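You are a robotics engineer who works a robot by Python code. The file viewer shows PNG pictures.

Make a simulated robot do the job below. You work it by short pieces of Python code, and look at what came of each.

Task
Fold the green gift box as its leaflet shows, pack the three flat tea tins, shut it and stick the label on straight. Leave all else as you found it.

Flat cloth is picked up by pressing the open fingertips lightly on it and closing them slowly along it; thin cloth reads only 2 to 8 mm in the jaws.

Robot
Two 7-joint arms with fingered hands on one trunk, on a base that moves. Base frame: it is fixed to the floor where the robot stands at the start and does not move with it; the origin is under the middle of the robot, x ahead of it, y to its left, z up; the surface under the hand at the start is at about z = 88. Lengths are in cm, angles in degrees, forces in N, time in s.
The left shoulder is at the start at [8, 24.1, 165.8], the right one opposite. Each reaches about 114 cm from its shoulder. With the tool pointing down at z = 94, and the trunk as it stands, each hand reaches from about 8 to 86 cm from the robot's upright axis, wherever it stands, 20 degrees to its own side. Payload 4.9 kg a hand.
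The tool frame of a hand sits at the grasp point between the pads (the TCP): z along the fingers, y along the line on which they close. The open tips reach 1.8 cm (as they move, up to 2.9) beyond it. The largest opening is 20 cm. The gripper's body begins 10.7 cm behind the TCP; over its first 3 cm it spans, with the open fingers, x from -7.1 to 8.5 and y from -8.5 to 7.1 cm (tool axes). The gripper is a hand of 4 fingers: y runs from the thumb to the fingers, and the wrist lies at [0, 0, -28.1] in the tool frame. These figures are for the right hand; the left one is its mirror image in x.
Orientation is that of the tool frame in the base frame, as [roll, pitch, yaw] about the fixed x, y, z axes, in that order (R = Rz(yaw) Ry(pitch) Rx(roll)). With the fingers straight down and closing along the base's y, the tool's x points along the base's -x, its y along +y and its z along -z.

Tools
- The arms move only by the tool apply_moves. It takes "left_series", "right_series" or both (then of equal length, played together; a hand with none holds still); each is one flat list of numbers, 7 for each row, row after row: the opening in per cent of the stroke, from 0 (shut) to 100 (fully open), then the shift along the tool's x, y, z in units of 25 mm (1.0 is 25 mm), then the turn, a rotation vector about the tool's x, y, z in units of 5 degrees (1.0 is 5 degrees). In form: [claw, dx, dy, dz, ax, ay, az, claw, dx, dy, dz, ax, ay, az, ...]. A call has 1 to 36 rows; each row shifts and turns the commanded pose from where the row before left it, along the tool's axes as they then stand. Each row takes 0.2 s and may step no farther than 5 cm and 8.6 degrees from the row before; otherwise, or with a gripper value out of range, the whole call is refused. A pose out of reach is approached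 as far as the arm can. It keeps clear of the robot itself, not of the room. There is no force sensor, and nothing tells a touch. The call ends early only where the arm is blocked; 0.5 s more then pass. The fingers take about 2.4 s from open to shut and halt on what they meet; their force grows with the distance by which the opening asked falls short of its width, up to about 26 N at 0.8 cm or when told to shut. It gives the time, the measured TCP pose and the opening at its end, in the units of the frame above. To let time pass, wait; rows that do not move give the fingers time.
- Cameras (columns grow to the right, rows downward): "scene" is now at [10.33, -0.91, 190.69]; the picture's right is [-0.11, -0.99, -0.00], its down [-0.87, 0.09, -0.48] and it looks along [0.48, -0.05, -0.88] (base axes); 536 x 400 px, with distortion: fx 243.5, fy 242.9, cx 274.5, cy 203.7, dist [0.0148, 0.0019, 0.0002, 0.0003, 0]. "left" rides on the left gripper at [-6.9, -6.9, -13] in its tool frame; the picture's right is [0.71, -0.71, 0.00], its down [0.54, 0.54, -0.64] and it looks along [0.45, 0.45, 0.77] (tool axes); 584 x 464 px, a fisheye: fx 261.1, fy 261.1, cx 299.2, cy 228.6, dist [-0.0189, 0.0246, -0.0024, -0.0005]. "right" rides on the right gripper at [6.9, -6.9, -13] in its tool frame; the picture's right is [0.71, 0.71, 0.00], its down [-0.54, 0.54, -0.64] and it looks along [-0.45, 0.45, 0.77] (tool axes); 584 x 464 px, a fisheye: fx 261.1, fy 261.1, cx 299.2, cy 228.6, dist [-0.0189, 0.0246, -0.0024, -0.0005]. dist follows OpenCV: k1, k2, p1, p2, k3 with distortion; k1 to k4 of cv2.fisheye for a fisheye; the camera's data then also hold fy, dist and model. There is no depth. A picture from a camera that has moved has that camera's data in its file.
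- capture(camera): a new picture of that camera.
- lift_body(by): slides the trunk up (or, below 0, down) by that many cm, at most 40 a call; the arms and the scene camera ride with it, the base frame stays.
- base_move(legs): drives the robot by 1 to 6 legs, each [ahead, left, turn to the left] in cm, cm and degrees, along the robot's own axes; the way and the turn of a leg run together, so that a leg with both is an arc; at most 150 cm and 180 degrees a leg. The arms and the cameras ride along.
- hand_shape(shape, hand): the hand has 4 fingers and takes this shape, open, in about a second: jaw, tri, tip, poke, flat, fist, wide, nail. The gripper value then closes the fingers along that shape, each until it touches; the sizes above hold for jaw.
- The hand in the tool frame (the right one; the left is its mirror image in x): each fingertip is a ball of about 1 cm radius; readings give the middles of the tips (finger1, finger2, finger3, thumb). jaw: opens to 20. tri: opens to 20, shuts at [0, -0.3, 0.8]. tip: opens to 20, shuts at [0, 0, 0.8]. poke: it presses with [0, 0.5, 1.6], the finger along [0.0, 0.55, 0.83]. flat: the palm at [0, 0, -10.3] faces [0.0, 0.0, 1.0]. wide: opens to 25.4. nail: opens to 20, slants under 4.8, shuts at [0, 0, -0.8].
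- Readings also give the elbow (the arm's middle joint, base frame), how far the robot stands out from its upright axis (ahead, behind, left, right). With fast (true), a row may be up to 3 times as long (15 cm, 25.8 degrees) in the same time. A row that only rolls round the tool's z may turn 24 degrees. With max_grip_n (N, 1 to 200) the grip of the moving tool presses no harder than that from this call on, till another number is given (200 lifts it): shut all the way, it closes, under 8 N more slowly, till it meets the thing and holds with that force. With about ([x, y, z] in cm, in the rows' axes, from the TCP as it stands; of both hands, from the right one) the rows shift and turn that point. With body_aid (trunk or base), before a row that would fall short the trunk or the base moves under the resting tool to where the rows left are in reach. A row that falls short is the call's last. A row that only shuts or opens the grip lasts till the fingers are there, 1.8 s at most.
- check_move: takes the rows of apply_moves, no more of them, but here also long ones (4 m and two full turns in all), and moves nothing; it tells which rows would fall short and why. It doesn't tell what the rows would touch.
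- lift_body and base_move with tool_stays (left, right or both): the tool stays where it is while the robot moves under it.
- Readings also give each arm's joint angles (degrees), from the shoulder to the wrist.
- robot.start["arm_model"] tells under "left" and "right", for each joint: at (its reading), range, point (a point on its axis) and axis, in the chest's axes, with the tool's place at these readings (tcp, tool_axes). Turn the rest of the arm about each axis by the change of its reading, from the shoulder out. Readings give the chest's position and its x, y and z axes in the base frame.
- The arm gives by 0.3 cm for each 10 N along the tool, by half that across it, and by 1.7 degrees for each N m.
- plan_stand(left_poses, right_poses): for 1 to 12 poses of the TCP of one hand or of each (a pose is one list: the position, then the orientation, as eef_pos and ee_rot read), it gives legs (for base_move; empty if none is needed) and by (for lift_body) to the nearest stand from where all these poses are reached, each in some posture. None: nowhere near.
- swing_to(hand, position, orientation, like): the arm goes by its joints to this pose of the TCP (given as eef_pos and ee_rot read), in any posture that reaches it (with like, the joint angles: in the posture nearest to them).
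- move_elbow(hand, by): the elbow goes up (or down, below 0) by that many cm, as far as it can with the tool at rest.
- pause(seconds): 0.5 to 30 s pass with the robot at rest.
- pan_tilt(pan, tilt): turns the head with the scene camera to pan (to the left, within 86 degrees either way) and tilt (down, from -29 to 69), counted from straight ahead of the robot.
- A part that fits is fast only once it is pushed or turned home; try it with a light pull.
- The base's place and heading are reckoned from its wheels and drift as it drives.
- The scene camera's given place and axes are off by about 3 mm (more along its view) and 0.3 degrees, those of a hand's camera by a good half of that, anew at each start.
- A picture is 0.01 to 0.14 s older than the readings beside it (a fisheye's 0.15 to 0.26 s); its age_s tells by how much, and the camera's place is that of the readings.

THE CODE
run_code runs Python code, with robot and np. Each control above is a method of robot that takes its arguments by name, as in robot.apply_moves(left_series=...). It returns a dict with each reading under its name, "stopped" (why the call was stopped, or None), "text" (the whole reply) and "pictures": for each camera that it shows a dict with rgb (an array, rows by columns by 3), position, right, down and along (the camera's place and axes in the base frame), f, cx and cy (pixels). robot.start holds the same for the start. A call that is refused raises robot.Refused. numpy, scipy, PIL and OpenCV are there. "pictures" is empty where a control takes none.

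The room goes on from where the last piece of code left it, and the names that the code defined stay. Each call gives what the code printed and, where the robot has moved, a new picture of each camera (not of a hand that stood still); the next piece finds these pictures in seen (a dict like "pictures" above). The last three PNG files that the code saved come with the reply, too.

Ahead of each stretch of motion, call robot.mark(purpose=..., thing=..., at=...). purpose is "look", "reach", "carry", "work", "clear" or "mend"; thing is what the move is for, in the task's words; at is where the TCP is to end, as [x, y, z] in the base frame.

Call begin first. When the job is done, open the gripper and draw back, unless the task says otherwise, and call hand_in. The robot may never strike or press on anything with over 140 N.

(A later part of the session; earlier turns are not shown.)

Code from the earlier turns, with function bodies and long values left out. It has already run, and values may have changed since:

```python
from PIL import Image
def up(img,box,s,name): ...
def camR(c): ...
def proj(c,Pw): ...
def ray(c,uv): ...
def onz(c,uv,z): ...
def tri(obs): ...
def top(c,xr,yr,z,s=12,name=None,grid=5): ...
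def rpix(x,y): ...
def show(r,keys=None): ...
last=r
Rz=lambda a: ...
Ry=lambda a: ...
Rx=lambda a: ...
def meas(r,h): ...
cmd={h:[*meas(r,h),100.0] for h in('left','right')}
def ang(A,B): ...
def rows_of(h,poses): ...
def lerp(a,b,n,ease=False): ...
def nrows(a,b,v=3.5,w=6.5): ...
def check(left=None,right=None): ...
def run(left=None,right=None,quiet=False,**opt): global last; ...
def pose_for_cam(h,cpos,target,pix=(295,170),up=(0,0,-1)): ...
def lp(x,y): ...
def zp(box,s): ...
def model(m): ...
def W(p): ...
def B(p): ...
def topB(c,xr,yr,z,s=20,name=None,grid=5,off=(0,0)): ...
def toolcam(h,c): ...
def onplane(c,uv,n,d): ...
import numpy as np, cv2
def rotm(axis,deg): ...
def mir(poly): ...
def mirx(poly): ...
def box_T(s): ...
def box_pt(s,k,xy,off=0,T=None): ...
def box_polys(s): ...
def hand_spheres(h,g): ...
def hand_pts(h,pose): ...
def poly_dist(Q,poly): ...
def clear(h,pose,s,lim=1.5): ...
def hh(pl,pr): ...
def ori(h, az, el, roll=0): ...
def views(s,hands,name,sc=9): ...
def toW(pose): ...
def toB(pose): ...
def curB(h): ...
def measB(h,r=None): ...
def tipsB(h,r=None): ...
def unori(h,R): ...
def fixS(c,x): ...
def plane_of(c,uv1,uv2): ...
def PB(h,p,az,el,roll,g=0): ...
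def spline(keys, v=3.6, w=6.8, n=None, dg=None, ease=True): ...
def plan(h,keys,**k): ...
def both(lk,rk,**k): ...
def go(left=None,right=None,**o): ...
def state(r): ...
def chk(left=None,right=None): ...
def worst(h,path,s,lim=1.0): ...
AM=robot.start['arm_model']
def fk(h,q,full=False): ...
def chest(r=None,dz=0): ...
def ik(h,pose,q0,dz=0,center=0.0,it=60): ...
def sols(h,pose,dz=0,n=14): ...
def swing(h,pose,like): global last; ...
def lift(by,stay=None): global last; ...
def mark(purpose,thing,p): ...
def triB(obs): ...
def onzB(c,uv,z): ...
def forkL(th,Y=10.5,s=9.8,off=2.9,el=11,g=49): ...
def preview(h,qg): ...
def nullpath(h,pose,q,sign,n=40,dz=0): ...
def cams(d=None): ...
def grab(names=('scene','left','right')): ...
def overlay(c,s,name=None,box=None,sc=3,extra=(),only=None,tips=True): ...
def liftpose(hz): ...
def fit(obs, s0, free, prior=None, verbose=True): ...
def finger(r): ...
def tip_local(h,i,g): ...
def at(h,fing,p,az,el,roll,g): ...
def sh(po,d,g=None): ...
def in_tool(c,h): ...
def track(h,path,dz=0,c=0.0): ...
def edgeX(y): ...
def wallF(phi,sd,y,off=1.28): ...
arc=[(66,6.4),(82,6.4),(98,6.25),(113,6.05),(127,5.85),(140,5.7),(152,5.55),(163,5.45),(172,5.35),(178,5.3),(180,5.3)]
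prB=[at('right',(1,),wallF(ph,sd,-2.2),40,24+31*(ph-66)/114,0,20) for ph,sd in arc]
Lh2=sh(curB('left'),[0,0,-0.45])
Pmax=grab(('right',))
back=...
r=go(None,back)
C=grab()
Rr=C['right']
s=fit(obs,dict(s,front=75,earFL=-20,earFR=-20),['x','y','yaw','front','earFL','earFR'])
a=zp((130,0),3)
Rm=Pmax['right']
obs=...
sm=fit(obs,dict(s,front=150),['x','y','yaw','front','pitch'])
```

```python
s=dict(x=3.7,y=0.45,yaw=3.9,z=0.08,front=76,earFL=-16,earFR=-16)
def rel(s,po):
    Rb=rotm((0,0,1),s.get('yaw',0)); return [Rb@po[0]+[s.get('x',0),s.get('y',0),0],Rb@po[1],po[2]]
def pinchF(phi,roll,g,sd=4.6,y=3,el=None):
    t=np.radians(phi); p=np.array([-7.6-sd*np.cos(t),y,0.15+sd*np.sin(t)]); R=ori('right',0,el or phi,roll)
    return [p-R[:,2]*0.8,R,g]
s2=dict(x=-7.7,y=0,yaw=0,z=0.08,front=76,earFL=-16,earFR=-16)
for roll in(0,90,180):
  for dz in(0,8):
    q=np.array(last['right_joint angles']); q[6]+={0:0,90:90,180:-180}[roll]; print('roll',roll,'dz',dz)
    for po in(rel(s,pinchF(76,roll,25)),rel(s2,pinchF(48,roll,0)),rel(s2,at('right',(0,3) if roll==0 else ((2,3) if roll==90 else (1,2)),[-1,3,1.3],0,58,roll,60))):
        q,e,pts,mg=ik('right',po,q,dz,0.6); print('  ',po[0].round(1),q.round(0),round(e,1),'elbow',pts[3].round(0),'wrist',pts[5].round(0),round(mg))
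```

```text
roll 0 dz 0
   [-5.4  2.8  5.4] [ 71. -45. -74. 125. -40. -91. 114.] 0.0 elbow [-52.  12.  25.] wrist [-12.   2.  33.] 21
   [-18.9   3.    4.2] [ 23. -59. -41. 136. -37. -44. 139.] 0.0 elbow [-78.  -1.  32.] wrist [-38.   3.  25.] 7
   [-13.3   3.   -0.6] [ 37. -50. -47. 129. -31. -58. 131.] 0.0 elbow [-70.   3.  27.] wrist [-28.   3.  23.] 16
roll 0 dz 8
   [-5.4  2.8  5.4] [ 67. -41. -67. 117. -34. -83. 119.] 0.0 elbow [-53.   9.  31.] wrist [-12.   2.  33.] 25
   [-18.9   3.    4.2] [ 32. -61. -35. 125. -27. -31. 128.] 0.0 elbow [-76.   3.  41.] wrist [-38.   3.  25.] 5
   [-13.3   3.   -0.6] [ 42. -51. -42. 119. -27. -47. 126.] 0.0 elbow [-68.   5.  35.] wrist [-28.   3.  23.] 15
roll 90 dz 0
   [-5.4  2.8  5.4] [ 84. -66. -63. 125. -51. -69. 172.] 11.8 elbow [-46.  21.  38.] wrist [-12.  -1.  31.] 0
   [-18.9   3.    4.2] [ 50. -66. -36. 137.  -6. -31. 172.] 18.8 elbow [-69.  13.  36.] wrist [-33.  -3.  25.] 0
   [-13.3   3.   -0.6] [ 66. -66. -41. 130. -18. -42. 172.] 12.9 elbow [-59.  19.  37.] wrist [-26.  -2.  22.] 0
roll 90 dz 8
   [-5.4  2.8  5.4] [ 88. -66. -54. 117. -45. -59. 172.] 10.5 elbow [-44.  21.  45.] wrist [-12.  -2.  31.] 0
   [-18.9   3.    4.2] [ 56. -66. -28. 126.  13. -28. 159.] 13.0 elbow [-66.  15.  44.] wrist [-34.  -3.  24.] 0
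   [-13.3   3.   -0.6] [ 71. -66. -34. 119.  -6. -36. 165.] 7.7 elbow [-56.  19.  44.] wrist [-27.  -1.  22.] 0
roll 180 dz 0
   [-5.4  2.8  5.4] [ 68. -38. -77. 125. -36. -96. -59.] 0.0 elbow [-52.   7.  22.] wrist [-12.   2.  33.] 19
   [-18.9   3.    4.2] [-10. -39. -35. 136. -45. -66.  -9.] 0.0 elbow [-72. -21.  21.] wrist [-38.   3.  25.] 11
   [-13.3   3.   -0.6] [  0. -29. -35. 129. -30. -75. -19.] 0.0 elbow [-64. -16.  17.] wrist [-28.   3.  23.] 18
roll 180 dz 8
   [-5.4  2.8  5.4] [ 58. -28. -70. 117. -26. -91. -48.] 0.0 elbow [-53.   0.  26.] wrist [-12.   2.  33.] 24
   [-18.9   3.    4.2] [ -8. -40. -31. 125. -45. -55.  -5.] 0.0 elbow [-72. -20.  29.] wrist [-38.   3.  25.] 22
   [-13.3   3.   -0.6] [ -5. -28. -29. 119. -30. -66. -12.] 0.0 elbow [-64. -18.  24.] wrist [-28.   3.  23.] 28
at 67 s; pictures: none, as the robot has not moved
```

```python
def swivels(h,pose,bx=0,dz=0,q0=None):
    po=[pose[0]+[bx,0,0],pose[1],pose[2]]
    save=AM[h]['range']; rg=np.array(save); AM[h]['range']=[[-400,400]]*7
    q=np.array(q0 if q0 is not None else [0,-10,0,110,30,-80,60.]); q,e,_,_=ik(h,po,q,dz); out=[]
    if e<0.5:
      for sign in(-1,1):
        qq=q.copy(); prev=None
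        for i in range(22):
            t,Rt,pts,axs=fk(h,qq,True); J=np.r_[np.cross(axs,t-pts).T/30,axs.T]; v=np.linalg.svd(J)[2][-1]
            if prev is None: v=v*sign
            elif v@prev<0: v=-v
            prev=v; qq,e,pts,_=ik(h,po,qq+v*12,dz,it=8)
            qn=qq.copy(); qn[6]=(qn[6]+180)%360-180; qn[4]=(qn[4]+180)%360-180
            out.append((np.minimum(qn-rg[:,0],rg[:,1]-qn)[:6].min(),qn,pts[3]-[bx,0,0]))
    AM[h]['range']=save
    sg=1 if h=='left' else -1
    out=[o for o in out if (o[2][1]-5)*sg>21 or o[2][0]>-30-bx]
    return max(out,key=lambda o:o[0]) if out else (-99,np.zeros(7),np.zeros(3))
KP={'R1':('right',rel(s,pinchF(76,180,25))),'R2':('right',rel(s2,pinchF(48,180,0))),'R3':('right',PB('right',[-13.3,3,-0.6],0,58,180)),'R4':('right',PB('right',[-7.7,-11.9,4],0,78,180)),'R5':('right',PB('right',[-7.7,-13,12],40,60,90)),
'Lpre':('left',PB('left',[9,23,7],-85,14,-90)),'L4':('left',PB('left',[-7.7,11.9,4],0,78,180))}
for bx,dz in((0,0),(0,10),(10,0),(10,8),(16,0)):
    print('back',bx,'up',dz,{k:round(swivels(h,po,bx,dz)[0]) for k,(h,po) in KP.items()})
for k,(h,po) in KP.items(): m=swivels(h,po,10,5); print(k,round(m[0]),m[1].round(0),m[2].round(0))
```

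```text
back 0 up 0 {'R1': 4, 'R2': 11, 'R3': 18, 'R4': 9, 'R5': 4, 'Lpre': 33, 'L4': 4}
back 0 up 10 {'R1': 19, 'R2': 25, 'R3': 31, 'R4': 22, 'R5': 14, 'Lpre': 39, 'L4': 19}
back 10 up 0 {'R1': 35, 'R2': 16, 'R3': 26, 'R4': 28, 'R5': 16, 'Lpre': 39, 'L4': 30}
back 10 up 8 {'R1': 36, 'R2': 26, 'R3': 36, 'R4': 17, 'R5': 23, 'Lpre': 36, 'L4': 32}
back 16 up 0 {'R1': 39, 'R2': 21, 'R3': 32, 'R4': 36, 'R5': 25, 'Lpre': 35, 'L4': 37}
R1 36 [  32.   63. -110.  108.   44.  -79.   35.] [-21. -37.  41.]
R2 22 [-51. -21.   0. 125. -32. -76.   5.] [-64. -29.  20.]
R3 32 [-54. -13.  12. 115. -18. -78.  -4.] [-59. -24.  18.]
R4 12 [  68.   -2.  -78.  115.   -3. -103.  -38.] [-52. -17.  18.]
R5 20 [ -75.  -15.   68.  127.   29.  -92. -157.] [-55. -30.  19.]
Lpre 37 [ 49.  42. -74.  50. 122. -78. 118.] [-31.  49.  30.]
L4 32 [  44.   58. -112.  112.   40.  -83.   34.] [-25.  51.  38.]
at 67 s; pictures: none, as the robot has not moved
```

```python
mark('reach','green gift box: front wall (stand back for the fold)',curB('right')[0])
Sb=grab(('scene',))['scene']
r=robot.base_move(legs=[[-13,0,0]],tool_stays='both'); last=r; state(r); print(r['robot x, y, heading'])
C=grab()
i1=topB(Sb,(-20,48),(-72,72),0,9,None,10); i2=topB(C['scene'],(-20,48),(-72,72),0,9,None,10)
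Image.fromarray(np.vstack([i1,i2])).save('a.png')
overlay(C['right'],s,'b.png',(130,40,580,440),3)
```

```text
t 70.2 stopped None chest z 145.77
left [12.25 -3.33  3.35] [-94.7  80.5 -88.9] gap 18.08 err [-0.04  0.11  0.75] 2.6 elbow [-25.  20.  29.] q [-13.2, 44.8, -15.8, 55.4, 20.0, -94.9, 157.6]
right [-9.95 -0.79  7.94] [40.  20.9  0.2] gap 4.07 err [-0.17  0.04  0.03] 0.2 elbow [-72. -18.  15.] q [3.4, -22.1, -4.9, 122.3, 49.9, -50.3, 79.3]
[4.9, -10.12, 12.2]
at 70 s; pictures: scene, a.png, b.png
```

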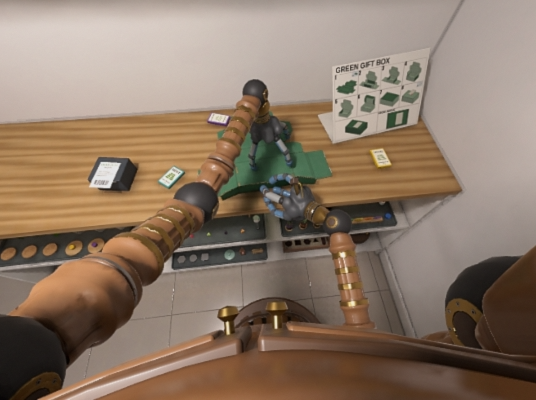

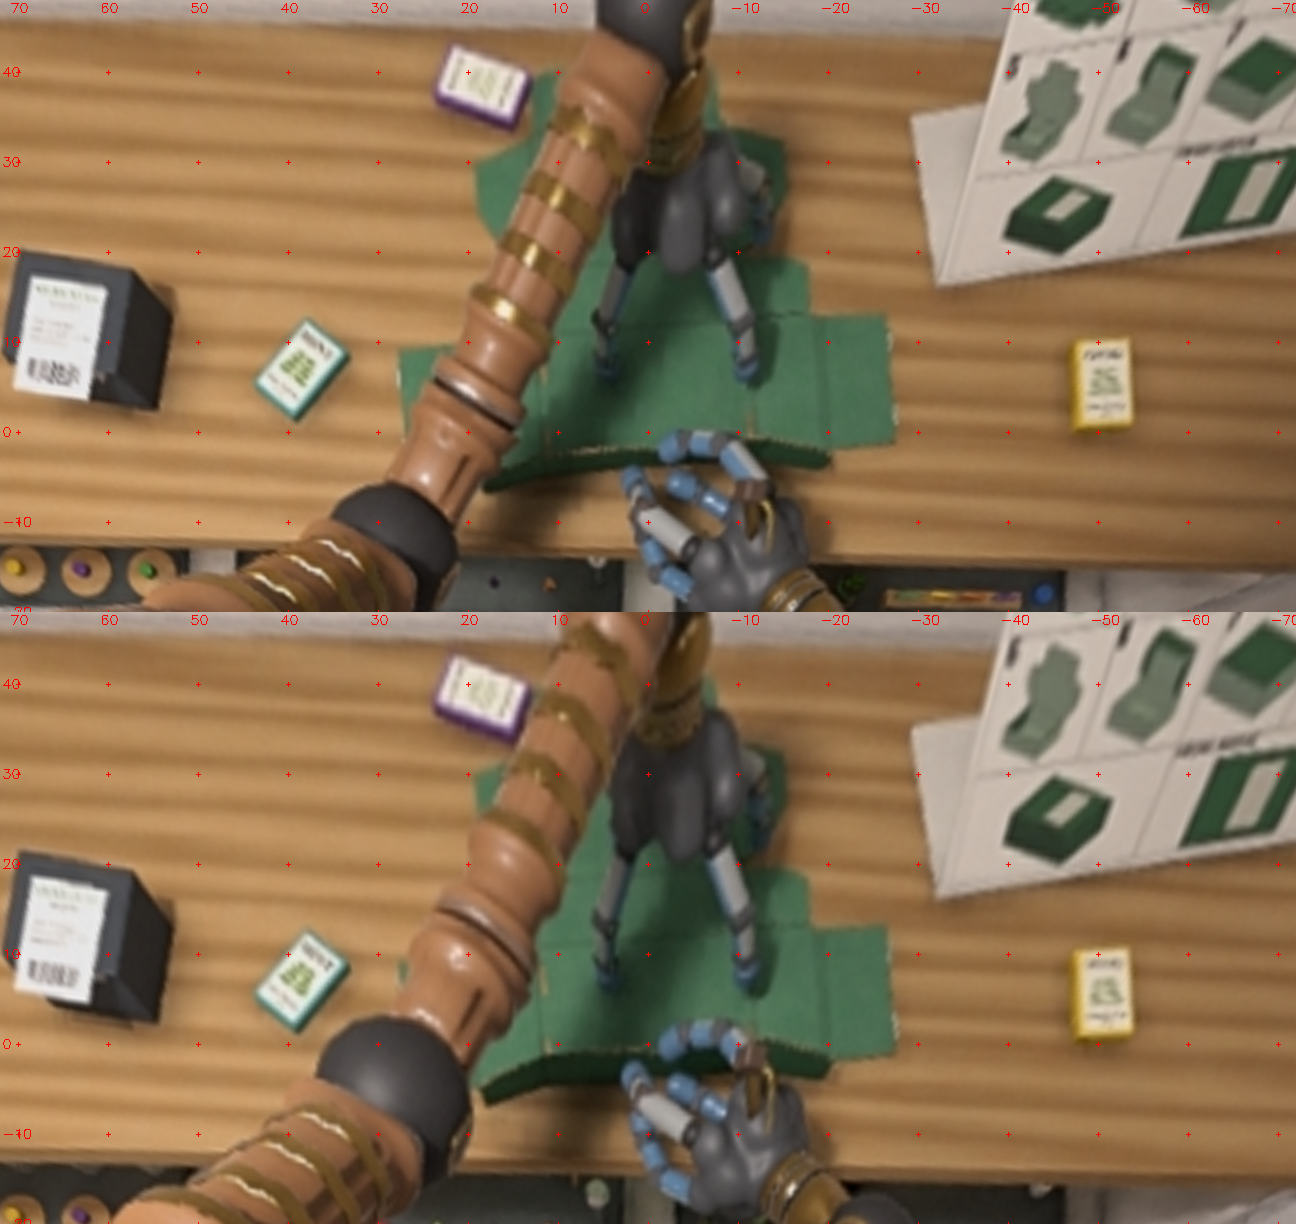

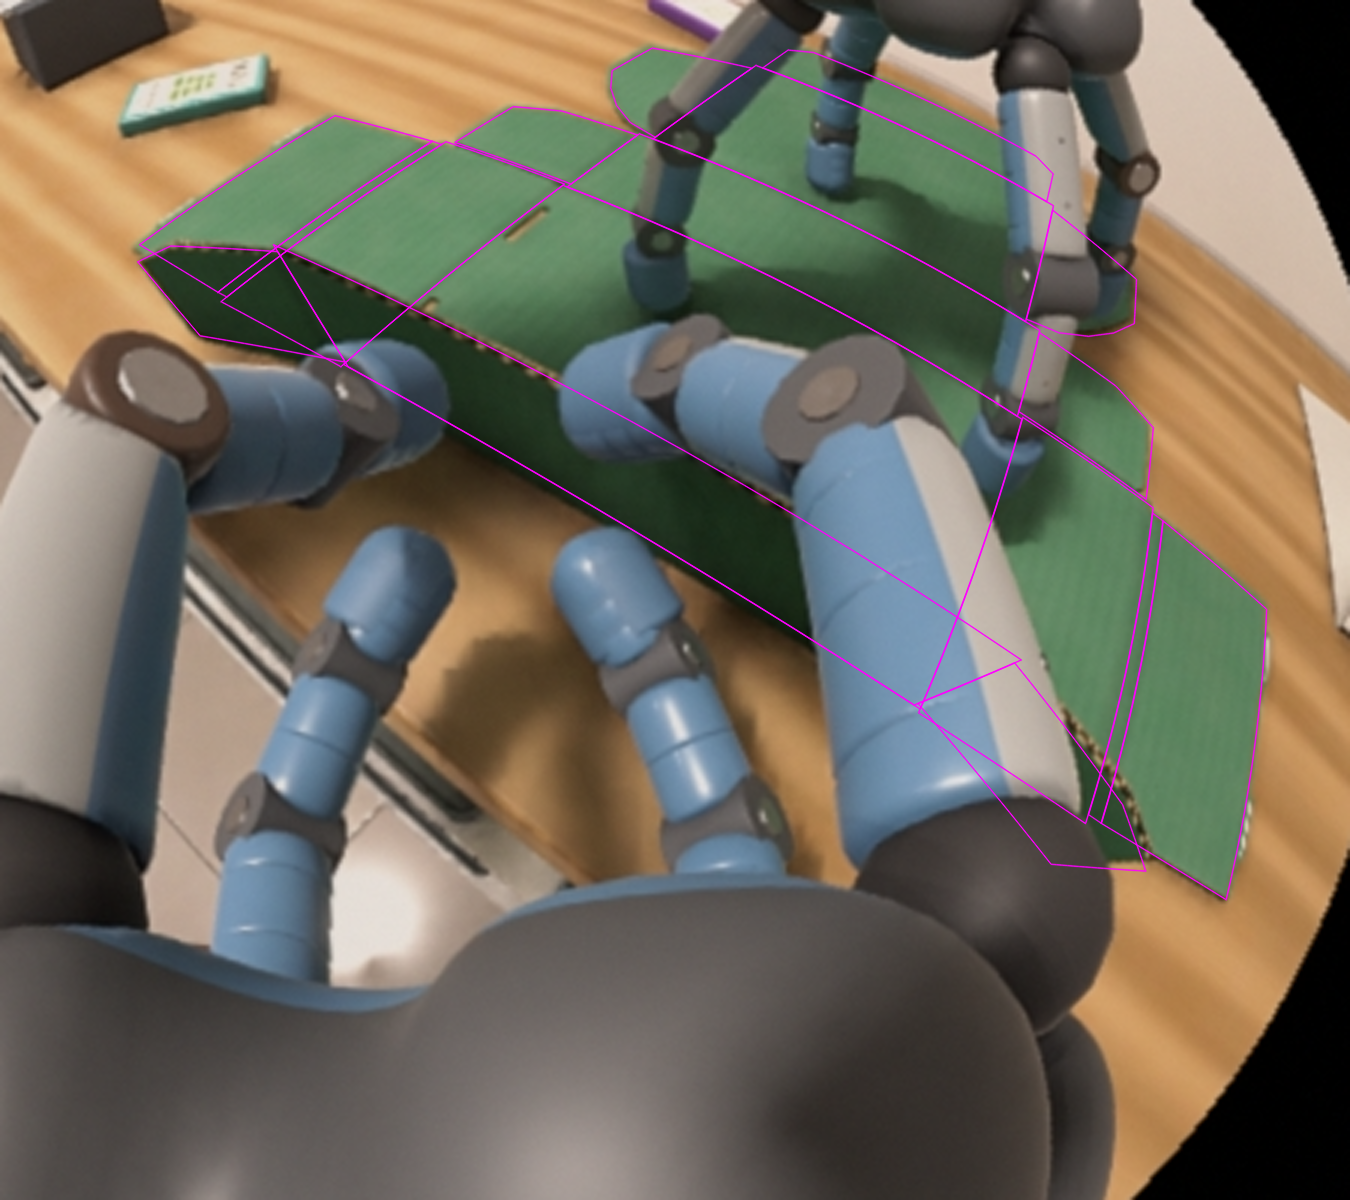

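```python
s=dict(x=3.7,y=0.45,yaw=3.9,z=0.08,front=77,earFL=-16,earFR=-16)
s2=dict(s,x=-5.2,y=0,yaw=-1.4)
def forkA(th,sd=6.2,Y=9.2,lag=22,el=3,g=50,off=1.3):
    t=np.radians(th); p=[7.6+sd*np.cos(t)+off*np.sin(t),Y,0.15+sd*np.sin(t)-off*np.cos(t)]
    return rel(s2,at('left',(1,),p,-90,el,-90+th-lag,g))
FK=[(43,6.4,24,3,50),(52,6.3,24,3,46),(62,6.3,24,3,41),(72,6.3,24,4,37),(82,6.3,24,5,33),(92,6.3,24,6,29),(102,6.3,24,7,26),(111,6.3,24,9,23),(119,6.3,25,11,21),(126,6.3,26,13,19),(132,6.3,27,15,18),(137,6.3,28,17,17),(141,6.3,29,18,17)]
fk_path=[forkA(th,sd,9.2,lag,el,g) for th,sd,lag,el,g in FK]
def holdR(y=-2,el=56,g=60,z=1.35,x=-1.2,st=None): return rel(st or s2,at('right',(1,2),[x,y,z],0,el,180,g))
Rh=holdR(); print(Rh[0],[(Rh[0]+Rh[1]@tip_local('right',i,60)).round(1) for i in range(4)])
for po,f in zip(fk_path,FK):
    st=dict(s2,back=f[0]); print(f[0],po[0].round(1),clear('left',po,st,0.7),'hh',hh(po,Rh),'R',clear('right',Rh,st,0.5))
def tipped(tau,flex=12):
    t=np.radians(tau); Rb=rotm((0,0,1),s2['yaw']); c=Rb@np.array([-7.6+7.6*np.cos(t),0,7.6*np.sin(t)])
    return dict(s2,x=s2['x']+c[0],y=s2['y']+c[1],z=0.08+c[2],pitch=-tau,front=77-flex)
Lw=rel(s2,at('left',(1,),[13.2,24,4.0],-90,18,-71,50))
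for tau in(0,14,18,22,26): print(tau,'wait',clear('left',Lw,tipped(tau),1.5),'in',clear('left',fk_path[0],tipped(tau),1.0))
views(dict(s2,back=141,lid=-10),[('left',fk_path[-1]),('right',Rh)],'a.png'); print(Lw[0],Lw[0]-28.1*Lw[1][:,2])
```

```text
[-10.99802861  -1.85889643  -0.7546336 ] [array([-14.5,   3.2,  -4.2]), array([-6.3,  3. ,  1.3]), array([-6.6, -6.9,  1.4]), array([-14.8,  -6.7,  -4.2])]
43 [10.8  9.3  9. ] {'back': (0.23, 27), 'lid': (0.48, 27), 'earBL': (-0.01, 16), 'table': (0.47, 19)} hh 13.1 R {'base': (0.11, 27), 'table': (0.35, 27)}
52 [9.2 9.4 9.7] {'back': (0.23, 27), 'lid': (0.54, 27), 'earBL': (0.16, 16)} hh 11.4 R {'base': (0.11, 27), 'table': (0.35, 27)}
62 [ 7.4  9.4 10.2] {'back': (0.22, 27), 'lid': (0.54, 27), 'earBL': (0.39, 16)} hh 9.8 R {'base': (0.11, 27), 'table': (0.35, 27)}
72 [ 5.6  9.4 10.5] {'back': (0.22, 27), 'lid': (0.54, 27), 'earBL': (0.51, 16)} hh 8.6 R {'base': (0.11, 27), 'table': (0.35, 27)}
82 [ 3.8  9.4 10.5] {'back': (0.22, 27), 'lid': (0.54, 27), 'earBL': (0.7, 16)} hh 7.5 R {'base': (0.11, 27), 'table': (0.35, 27)}
92 [ 2.2  9.4 10.1] {'back': (0.22, 27), 'lid': (0.42, 55)} hh 6.5 R {'base': (0.11, 27), 'table': (0.35, 27)}
102 [0.6 9.5 9.7] {'back': (0.22, 27), 'lid': (0.21, 55)} hh 5.6 R {'base': (0.11, 27), 'table': (0.35, 27)}
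111 [-0.6  9.5  9. ] {'back': (0.22, 27), 'lid': (0.01, 55), 'dustL': (0.34, 44)} hh 4.9 R {'base': (0.11, 27), 'table': (0.35, 27)}
119 [-1.6  9.5  8.4] {'back': (0.22, 27), 'lid': (-0.22, 55), 'dustL': (-0.23, 44)} hh 4.5 R {'base': (0.11, 27), 'table': (0.35, 27)}
126 [-2.4  9.5  7.8] {'back': (0.21, 27), 'lid': (-0.44, 55), 'dustL': (-0.82, 44)} hh 4.0 R {'base': (0.11, 27), 'table': (0.35, 27)}
132 [-3.   9.6  7.3] {'back': (0.21, 27), 'lid': (-0.58, 55), 'dustL': (-1.22, 44)} hh 3.4 R {'base': (0.11, 27), 'table': (0.35, 27)}
137 [-3.5  9.6  6.8] {'back': (0.21, 27), 'lid': (-0.72, 55), 'dustL': (-1.21, 46)} hh 3.0 R {'base': (0.11, 27), 'lid': (-0.56, 59), 'tuck': (-0.23, 59), 'table': (0.35, 27)}
141 [-3.9  9.6  6.4] {'back': (0.21, 27), 'lid': (-0.85, 51), 'dustL': (-1.18, 47)} hh 2.8 R {'base': (0.11, 27), 'lid': (-2.03, 59), 'tuck': (-1.43, 59), 'table': (0.35, 27)}
0 wait {} in {'back': (0.94, 23), 'earBL': (0.23, 19), 'table': (0.47, 19)}
14 wait {} in {'back': (0.64, 27), 'lid': (-0.09, 41), 'dustL': (0.24, 31), 'earBL': (0.39, 15), 'table': (0.47, 19)}
18 wait {} in {'table': (0.47, 19)}
22 wait {} in {'table': (0.47, 19)}
26 wait {} in {'lid': (0.25, 55), 'table': (0.47, 19)}
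[11.18974763 22.70072857  9.3760372 ] [11.84268997 49.41743909 18.05941474]
at 70 s; pictures: a.png
```

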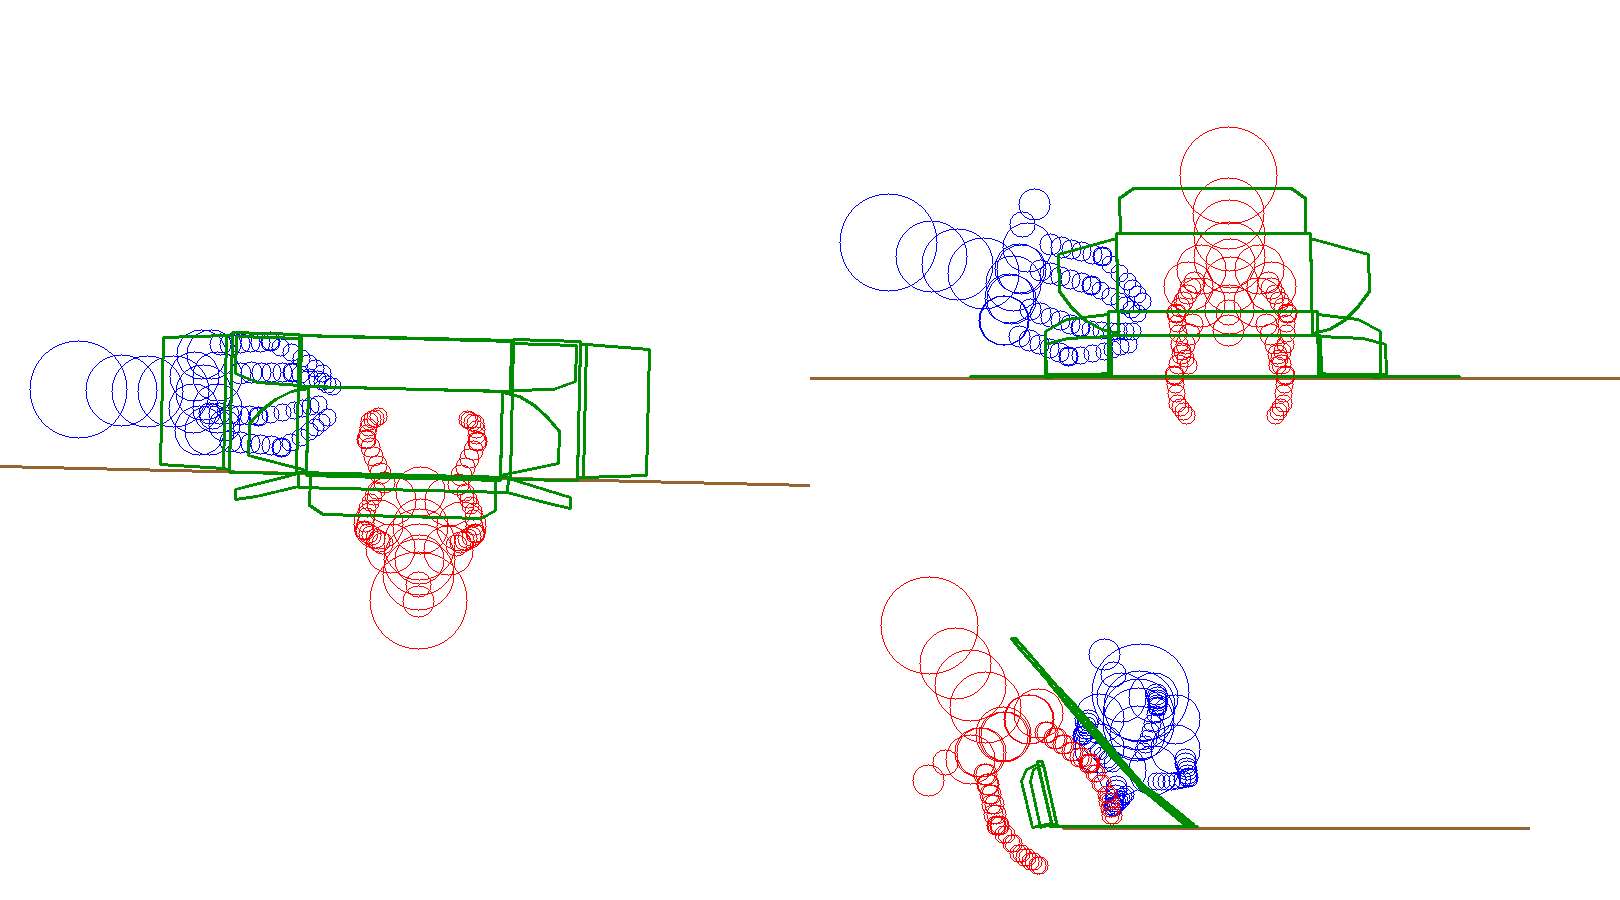

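```python
Rp=rel(s,pinchF(77,180,28,4.6,-2)); Rpre=[Rp[0]-Rp[1][:,2]*5.2,Rp[1],28]
pl,pr=both([sh(curB('left'),[0,0.5,2.5]),PB('left',[12,12,11],-90,48,-78,68),Lw],
           [PB('right',[-11.5,-2,11.5],27,42,-60,22),PB('right',[-9.5,-2.2,12.5],12,64,-130,26),Rpre])
print(len(pl),worst('left',pl,s),worst('right',pr,s),min(hh(a,b) for a,b in zip(pl,pr))); track('right',pr); track('left',pl); chk(pl,pr)
```

```text
27 {'base': (-0.05, 27, 0), 'lid': (0.26, 41, 0), 'table': (0.19, 27, 0)} {} 11.8
track right end q [ -12.   14.   -9.  115.   -2. -115.  -30.] elbow [-45. -15.  15.] min margin 0 max err 0.9
track left end q [  14.   40.    8.   44.   64. -107.  104.] elbow [-27.  37.  26.] min margin 8 max err 0.0
every row is in reach
left fingertips at the last pose, as now bent (base frame): [[84.8, 26.9, 94.7], [71.5, 25.8, 90.6], [68.2, 20.3, 103.1], [81.5, 21.5, 107.3]]
right fingertips at the last pose, as now bent (base frame): [[62.5, -2.4, 97.2], [66.4, -1.2, 98.2], [67.7, -5.2, 98.2], [63.7, -6.4, 97.2]]
at 70 s; pictures: scene
```

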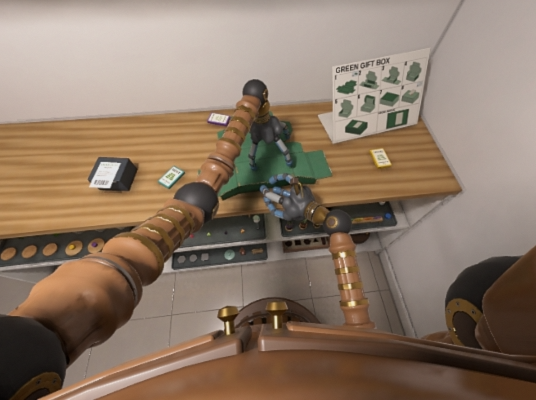

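```python
Rp=rel(s,pinchF(77,180,28,4.6,-2,el=69)); Rpre=rel(s,pinchF(77,180,28,9.6,-2,el=62))
pl,pr=both([sh(curB('left'),[0,0.5,2.5]),PB('left',[12,12,11],-90,48,-78,68),Lw],
           [PB('right',[-11.5,-2,11.3],27,38,-60,22),PB('right',[-9.5,-2.2,11.5],12,54,-130,26),Rpre])
pr+=spline([Rpre,Rp],n=4); pl+=[pl[-1]]*4
print(len(pl),worst('right',pr,s),min(hh(a,b) for a,b in zip(pl,pr))); track('right',pr)
mark('reach','green gift box: front wall as a handle',Rp[0])
r=go(pl,pr); print(tipsB('right'),tipsB('left'))
C=grab(); overlay(C['right'],s,'a.png',(60,40,540,400),2.8); overlay(C['left'],s,'b.png',(60,0,540,360),2.8)
```

```text
31 {} 11.8
track right end q [ -17.    6.   -4.  114.   -5. -101.  -31.] elbow [-50. -16.  14.] min margin 12 max err 0.0
t 77.4 stopped None chest z 145.72
left [11.43 22.67 11.24] [-91.5  20.2 -72.1] gap 9.93 err [ 0.24 -0.03  1.86] 2.5 elbow [-28.  36.  25.] q [12.3, 38.3, 9.8, 52.5, 62.6, -109.2, 109.9]
right [-5.34 -2.2   5.23] [  3.7  68.8 180. ] gap 5.52 err [-0.28 -0.05 -0.15] 0.3 elbow [-51. -16.  14.] q [-16.3, 5.4, -5.6, 116.3, -5.7, -100.9, -30.2]
[[-7.74  0.4   3.51]
 [-2.78  0.62  5.47]
 [-2.45 -4.63  5.31]
 [-7.31 -5.01  3.42]] [[16.76 22.79  8.36]
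 [ 8.67 23.7   5.96]
 [ 6.09 21.09 13.48]
 [14.1  20.   15.92]]
at 77 s; pictures: scene, right, left, a.png, b.png
```

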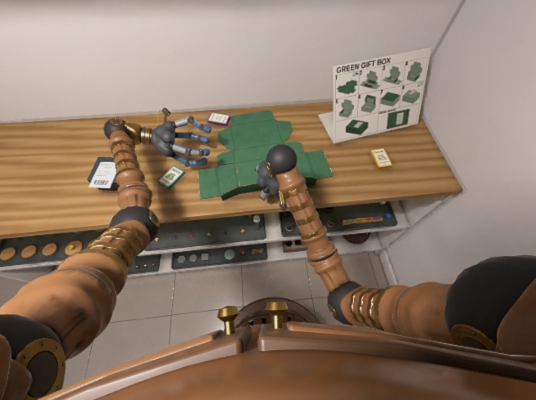

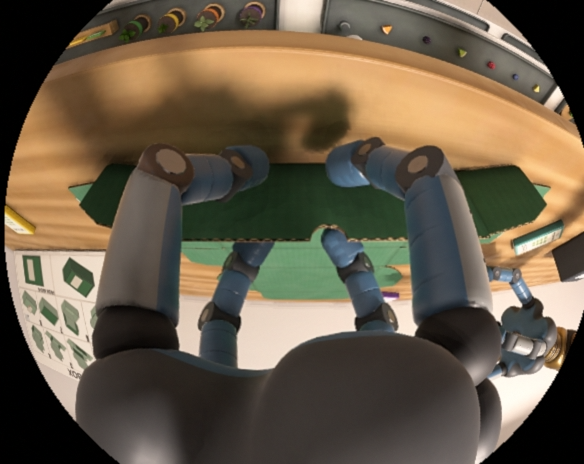

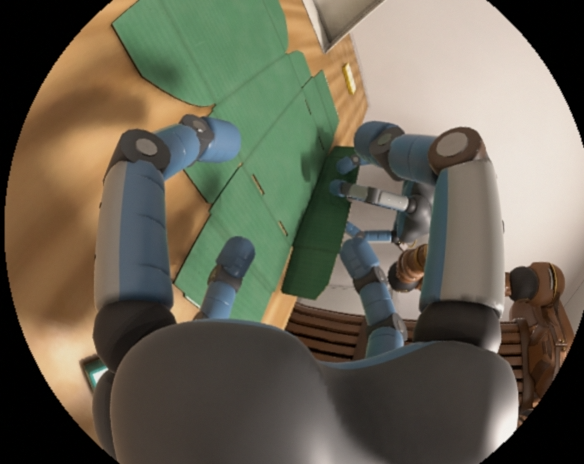

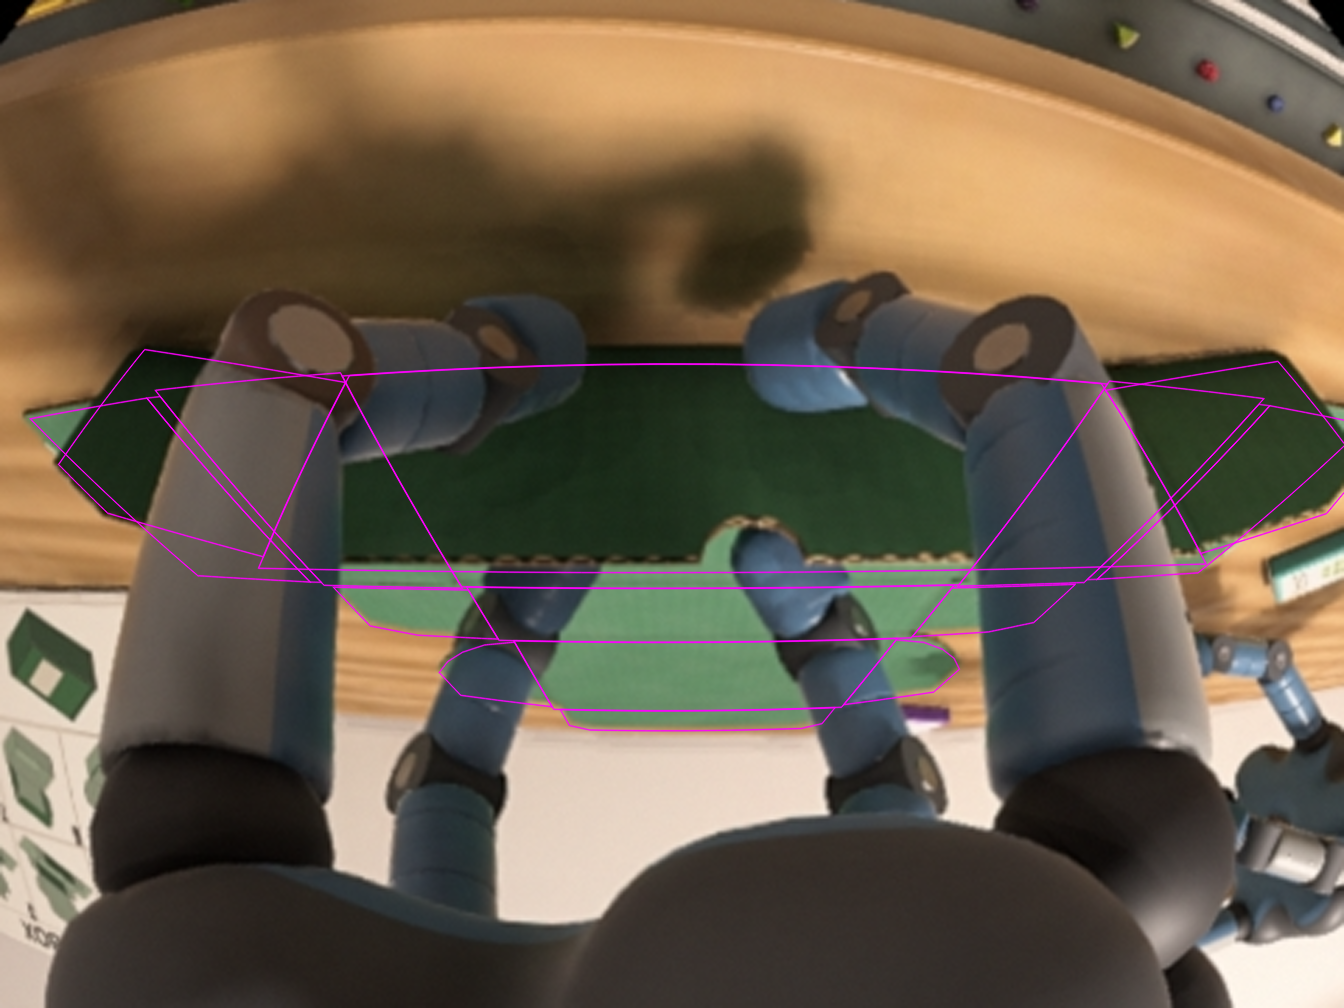

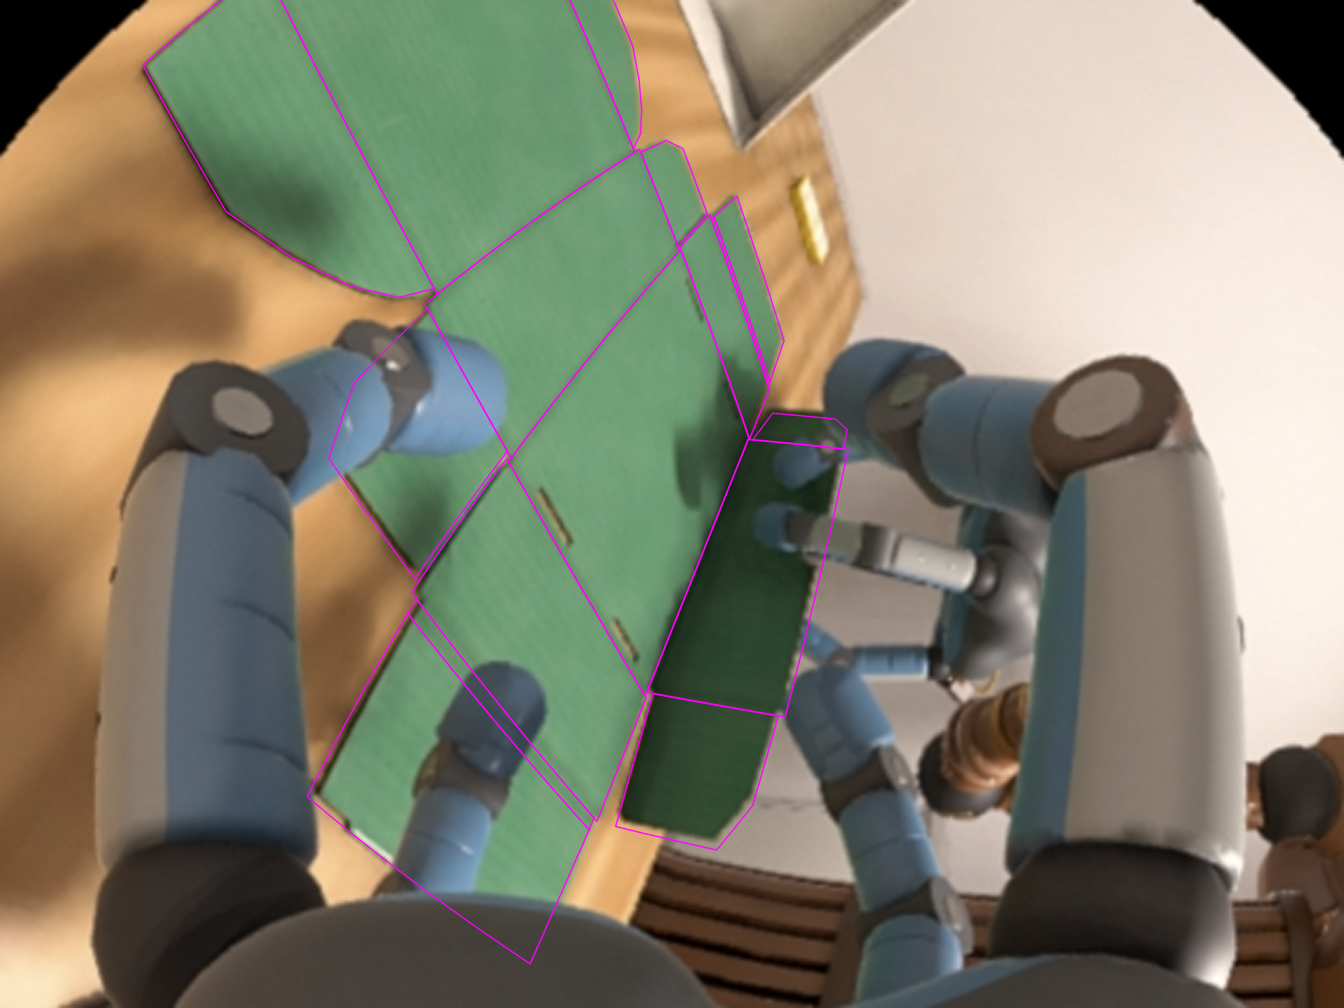

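```python
for h in cmd: cmd[h][0],cmd[h][1]=meas(last,h)
Rp=curB('right'); Rp[2]=0
def box_frame(st): return rotm((0,0,1),st.get('yaw',0)),np.array([st.get('x',0),st.get('y',0),0.])
Rb,tb=box_frame(s); Rloc=[Rb.T@(Rp[0]-tb),Rb.T@Rp[1],0]
def tipR(u,d,dz=0.15):
    st={k:s[k]+(s2[k]-s[k])*u for k in('x','y','yaw')}; Q=rotm((0,1,0),-d); c=np.array([-7.6,0,0.15])
    return rel(st,[c+Q@(Rloc[0]-c)+[0,0,dz],Q@Rloc[1],0])
mark('reach','green gift box: front wall as a handle',Rp[0])
r=go(None,[Rp]); print(r['right_fingertips'])
pr=[tipR(u,d) for u,d in[(0.04,0),(0.15,0),(0.32,1),(0.5,3),(0.68,6),(0.83,10),(0.94,15),(1,20),(1,24),(1,27),(1,28)]]
mark('carry','green gift box: draw to the edge and tip the rear up',pr[-1][0])
r=go(None,pr); print(r['right_fingertips'])
C=grab(); overlay(C['left'],tipped(18),'b.png',(60,0,540,360),2.8); overlay(C['scene'],tipped(18),'a.png',(170,90,360,240),7)
```

```text
t 79.9 stopped None chest z 145.72
left [11.42 22.66 11.26] [-91.5  20.2 -72.1] gap 9.93 err [-0.01 -0.01  0.02] 0.0 elbow [-28.  36.  25.] q [12.3, 38.3, 9.8, 52.6, 62.6, -109.2, 109.9]
right [-5.36 -2.21  5.21] [  3.5  68.9 179.8] gap 0.69 err [-0.01 -0.01 -0.02] 0.1 elbow [-51. -16.  14.] q [-16.3, 5.4, -5.6, 116.3, -5.7, -101.0, -30.1]
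[[1.16, -0.04, 0.69], [0.0, 1.15, 0.78], [-0.97, 0.08, 0.81], [0.0, -1.18, 0.72]]
t 82.5 stopped None chest z 145.74
left [11.42 22.64 11.25] [-91.5  20.2 -72.1] gap 9.93 err [-0.01 -0.03  0.01] 0.0 elbow [-27.  36.  25.] q [12.3, 38.5, 9.7, 52.1, 62.5, -109.1, 109.7]
right [-16.59  -1.64   4.2 ] [  -1.5   41.  -179.8] gap 0.69 err [0.05 0.1  0.17] 0.2 elbow [-72. -24.  15.] q [-23.6, -23.8, -12.6, 129.6, -33.0, -65.3, -8.5]
[[1.16, -0.04, 0.69], [-0.11, 1.13, 0.86], [-0.97, 0.08, 0.81], [-0.02, -1.16, 0.74]]
at 83 s; pictures: scene, right, b.png, a.png
```

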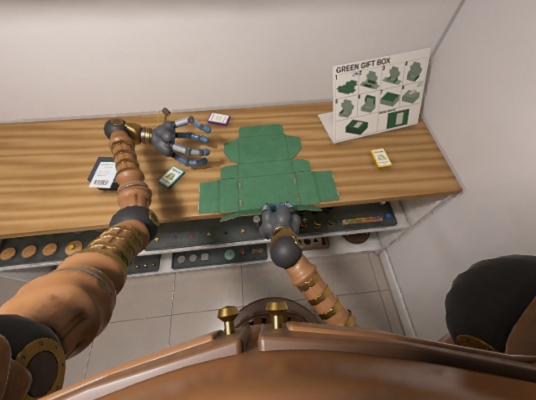

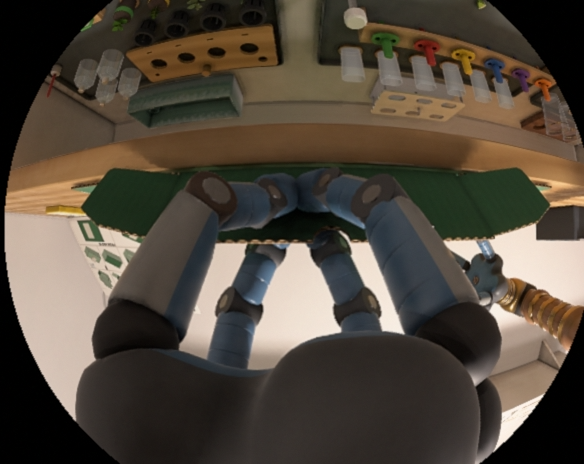

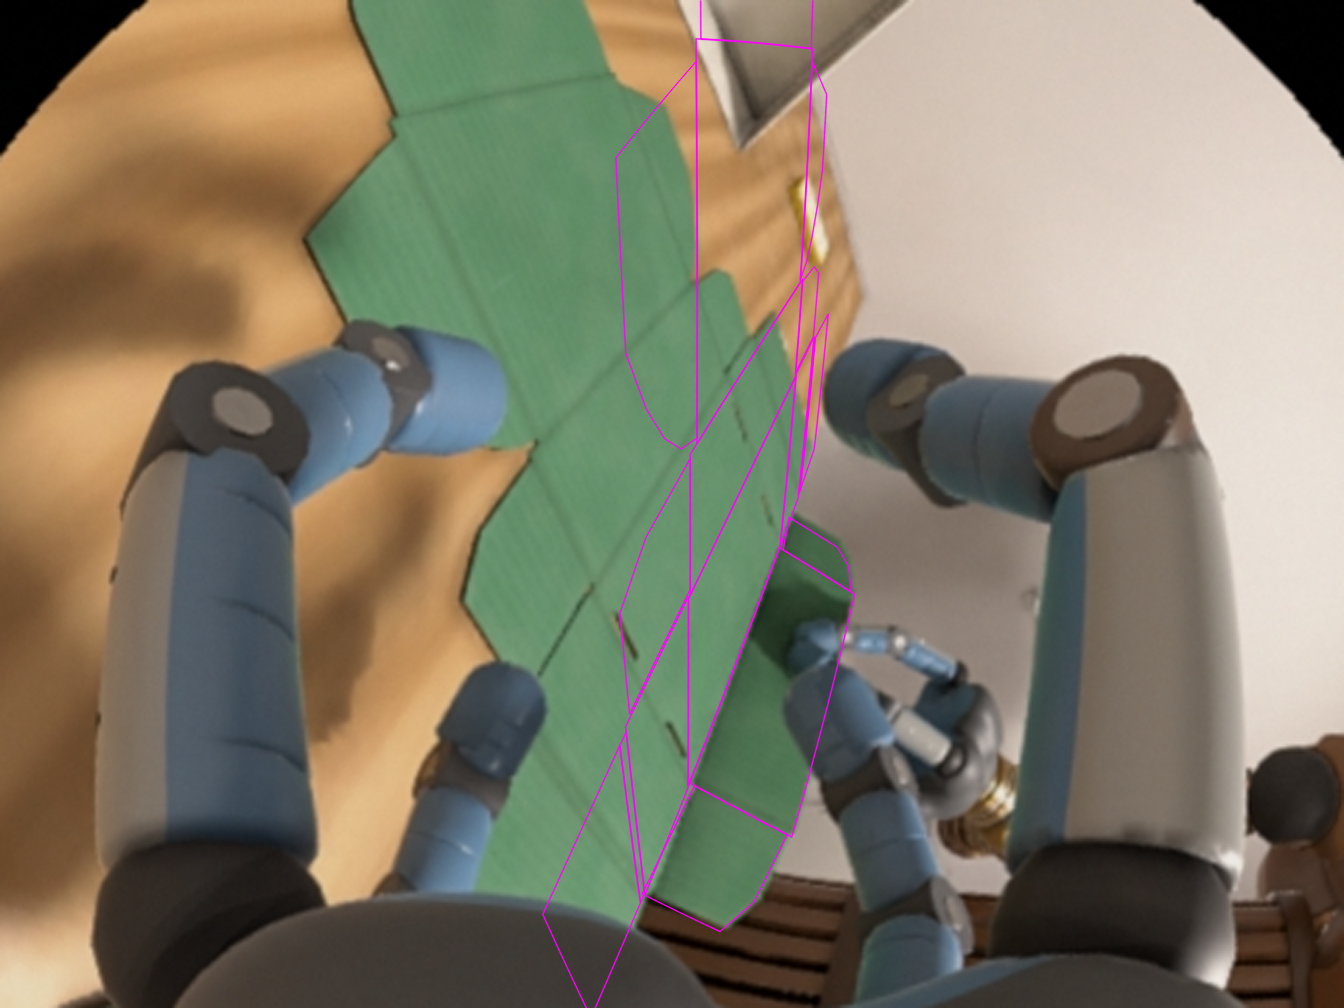

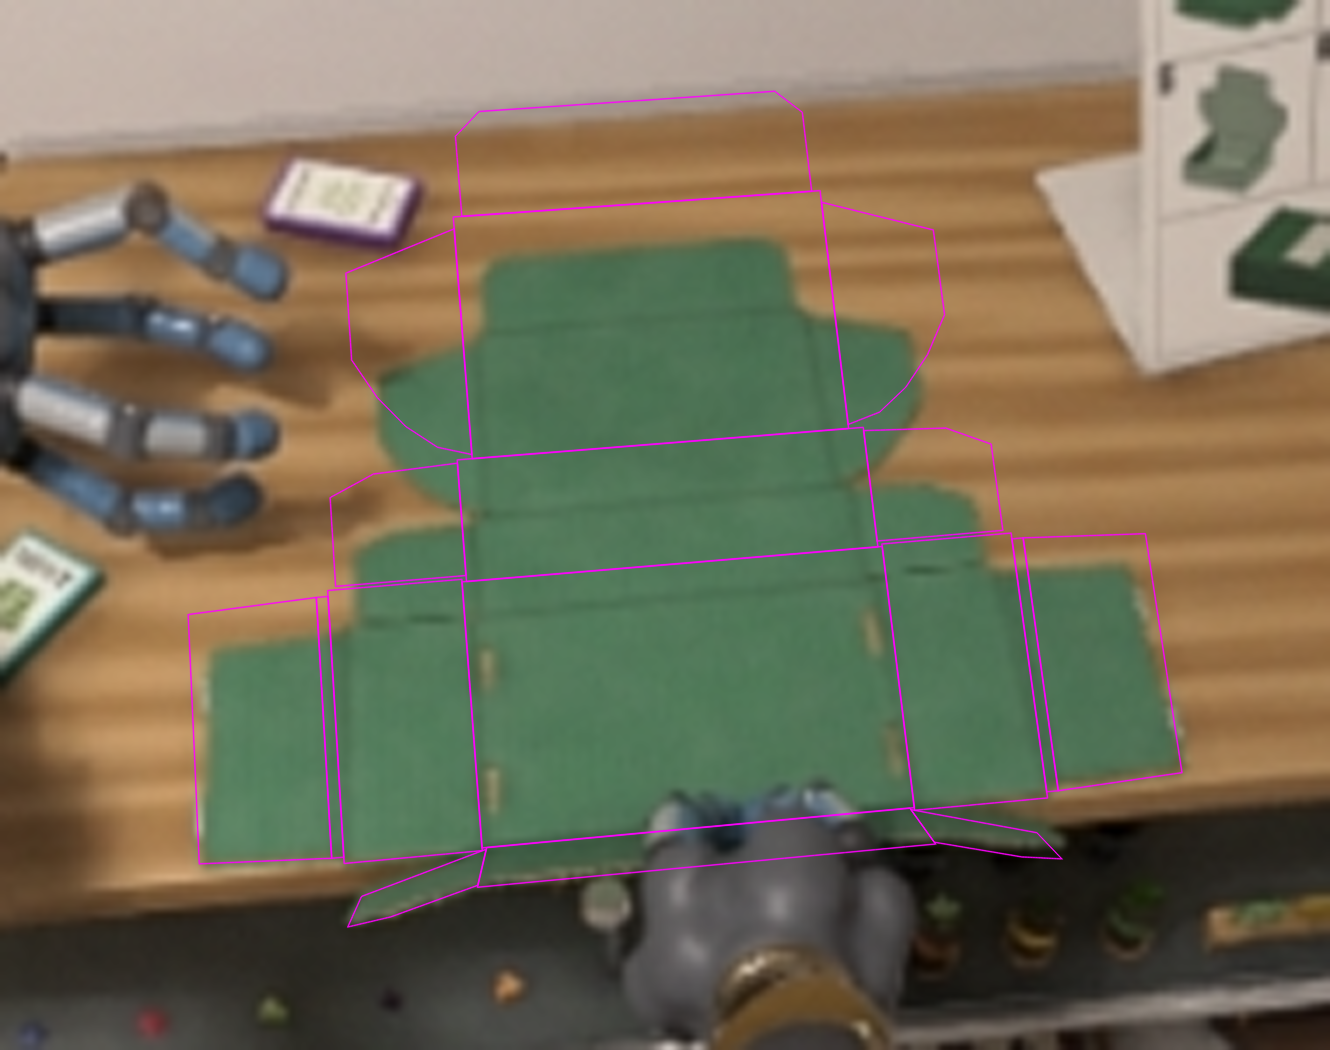

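```python
H=14.5
def liftR(h,d):
    po=tipR(1,d); t=np.arcsin(h/44.1); po[0]=po[0]+[0,0,h]; return po
def lifted(h,front=50):
    t=np.arcsin(h/44.1); c=np.array([-7.6+7.6*np.cos(t),0,h-7.6*np.sin(t)]); c=rotm((0,0,1),s2['yaw'])@c
    return dict(s2,x=s2['x']+c[0],y=s2['y']+c[1],z=0.15+c[2],pitch=np.degrees(t),front=front)
pr=[liftR(H*u,28-17*u) for u in(0.05,0.16,0.32,0.5,0.68,0.84,0.95,1)]
Lw2=rel(s2,at('left',(1,),[12.0,23.5,3.0],-90,19,-92,50))
Lin=rel(s2,at('left',(1,),[12.0,9.2,2.6],-90,8,-92,50))
pl=plan('left',[Lw2],n=8)
print(Lw2[0],Lw2[0]-28.1*Lw2[1][:,2],clear('left',Lw2,lifted(H)),clear('left',Lin,lifted(H)),worst('left',pl,lambda i:lifted(H*(0.05,0.16,0.32,0.5,0.68,0.84,0.95,1)[i])))
track('right',pr); track('left',pl+[Lin]); chk(pl,pr)
```

```text
[11.74331816 22.51695255  7.12950723] [12.39245846 49.07809338 16.27797237] {'table': (1.27, 37)} {'lid': (1.42, 41), 'dustL': (0.85, 31), 'earBL': (0.77, 57), 'table': (0.18, 33)} {}
track right end q [ -20.    1.  -12.  141.  -18. -113.  -24.] elbow [-55. -16.  13.] min margin 2 max err 0.0
track left end q [  2.  41.  15.  33.  69. -98. 119.] elbow [-26.  31.  26.] min margin 7 max err 0.0
every row is in reach
left fingertips at the last pose, as now bent (base frame): [[80.6, 25.8, 90.8], [72.3, 23.9, 91.0], [73.1, 21.3, 99.0], [81.4, 23.1, 98.8]]
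right fingertips at the last pose, as now bent (base frame): [[55.6, -4.9, 106.6], [57.1, -4.6, 107.4], [57.3, -5.9, 107.3], [56.0, -6.3, 106.6]]
at 83 s; pictures: scene
```

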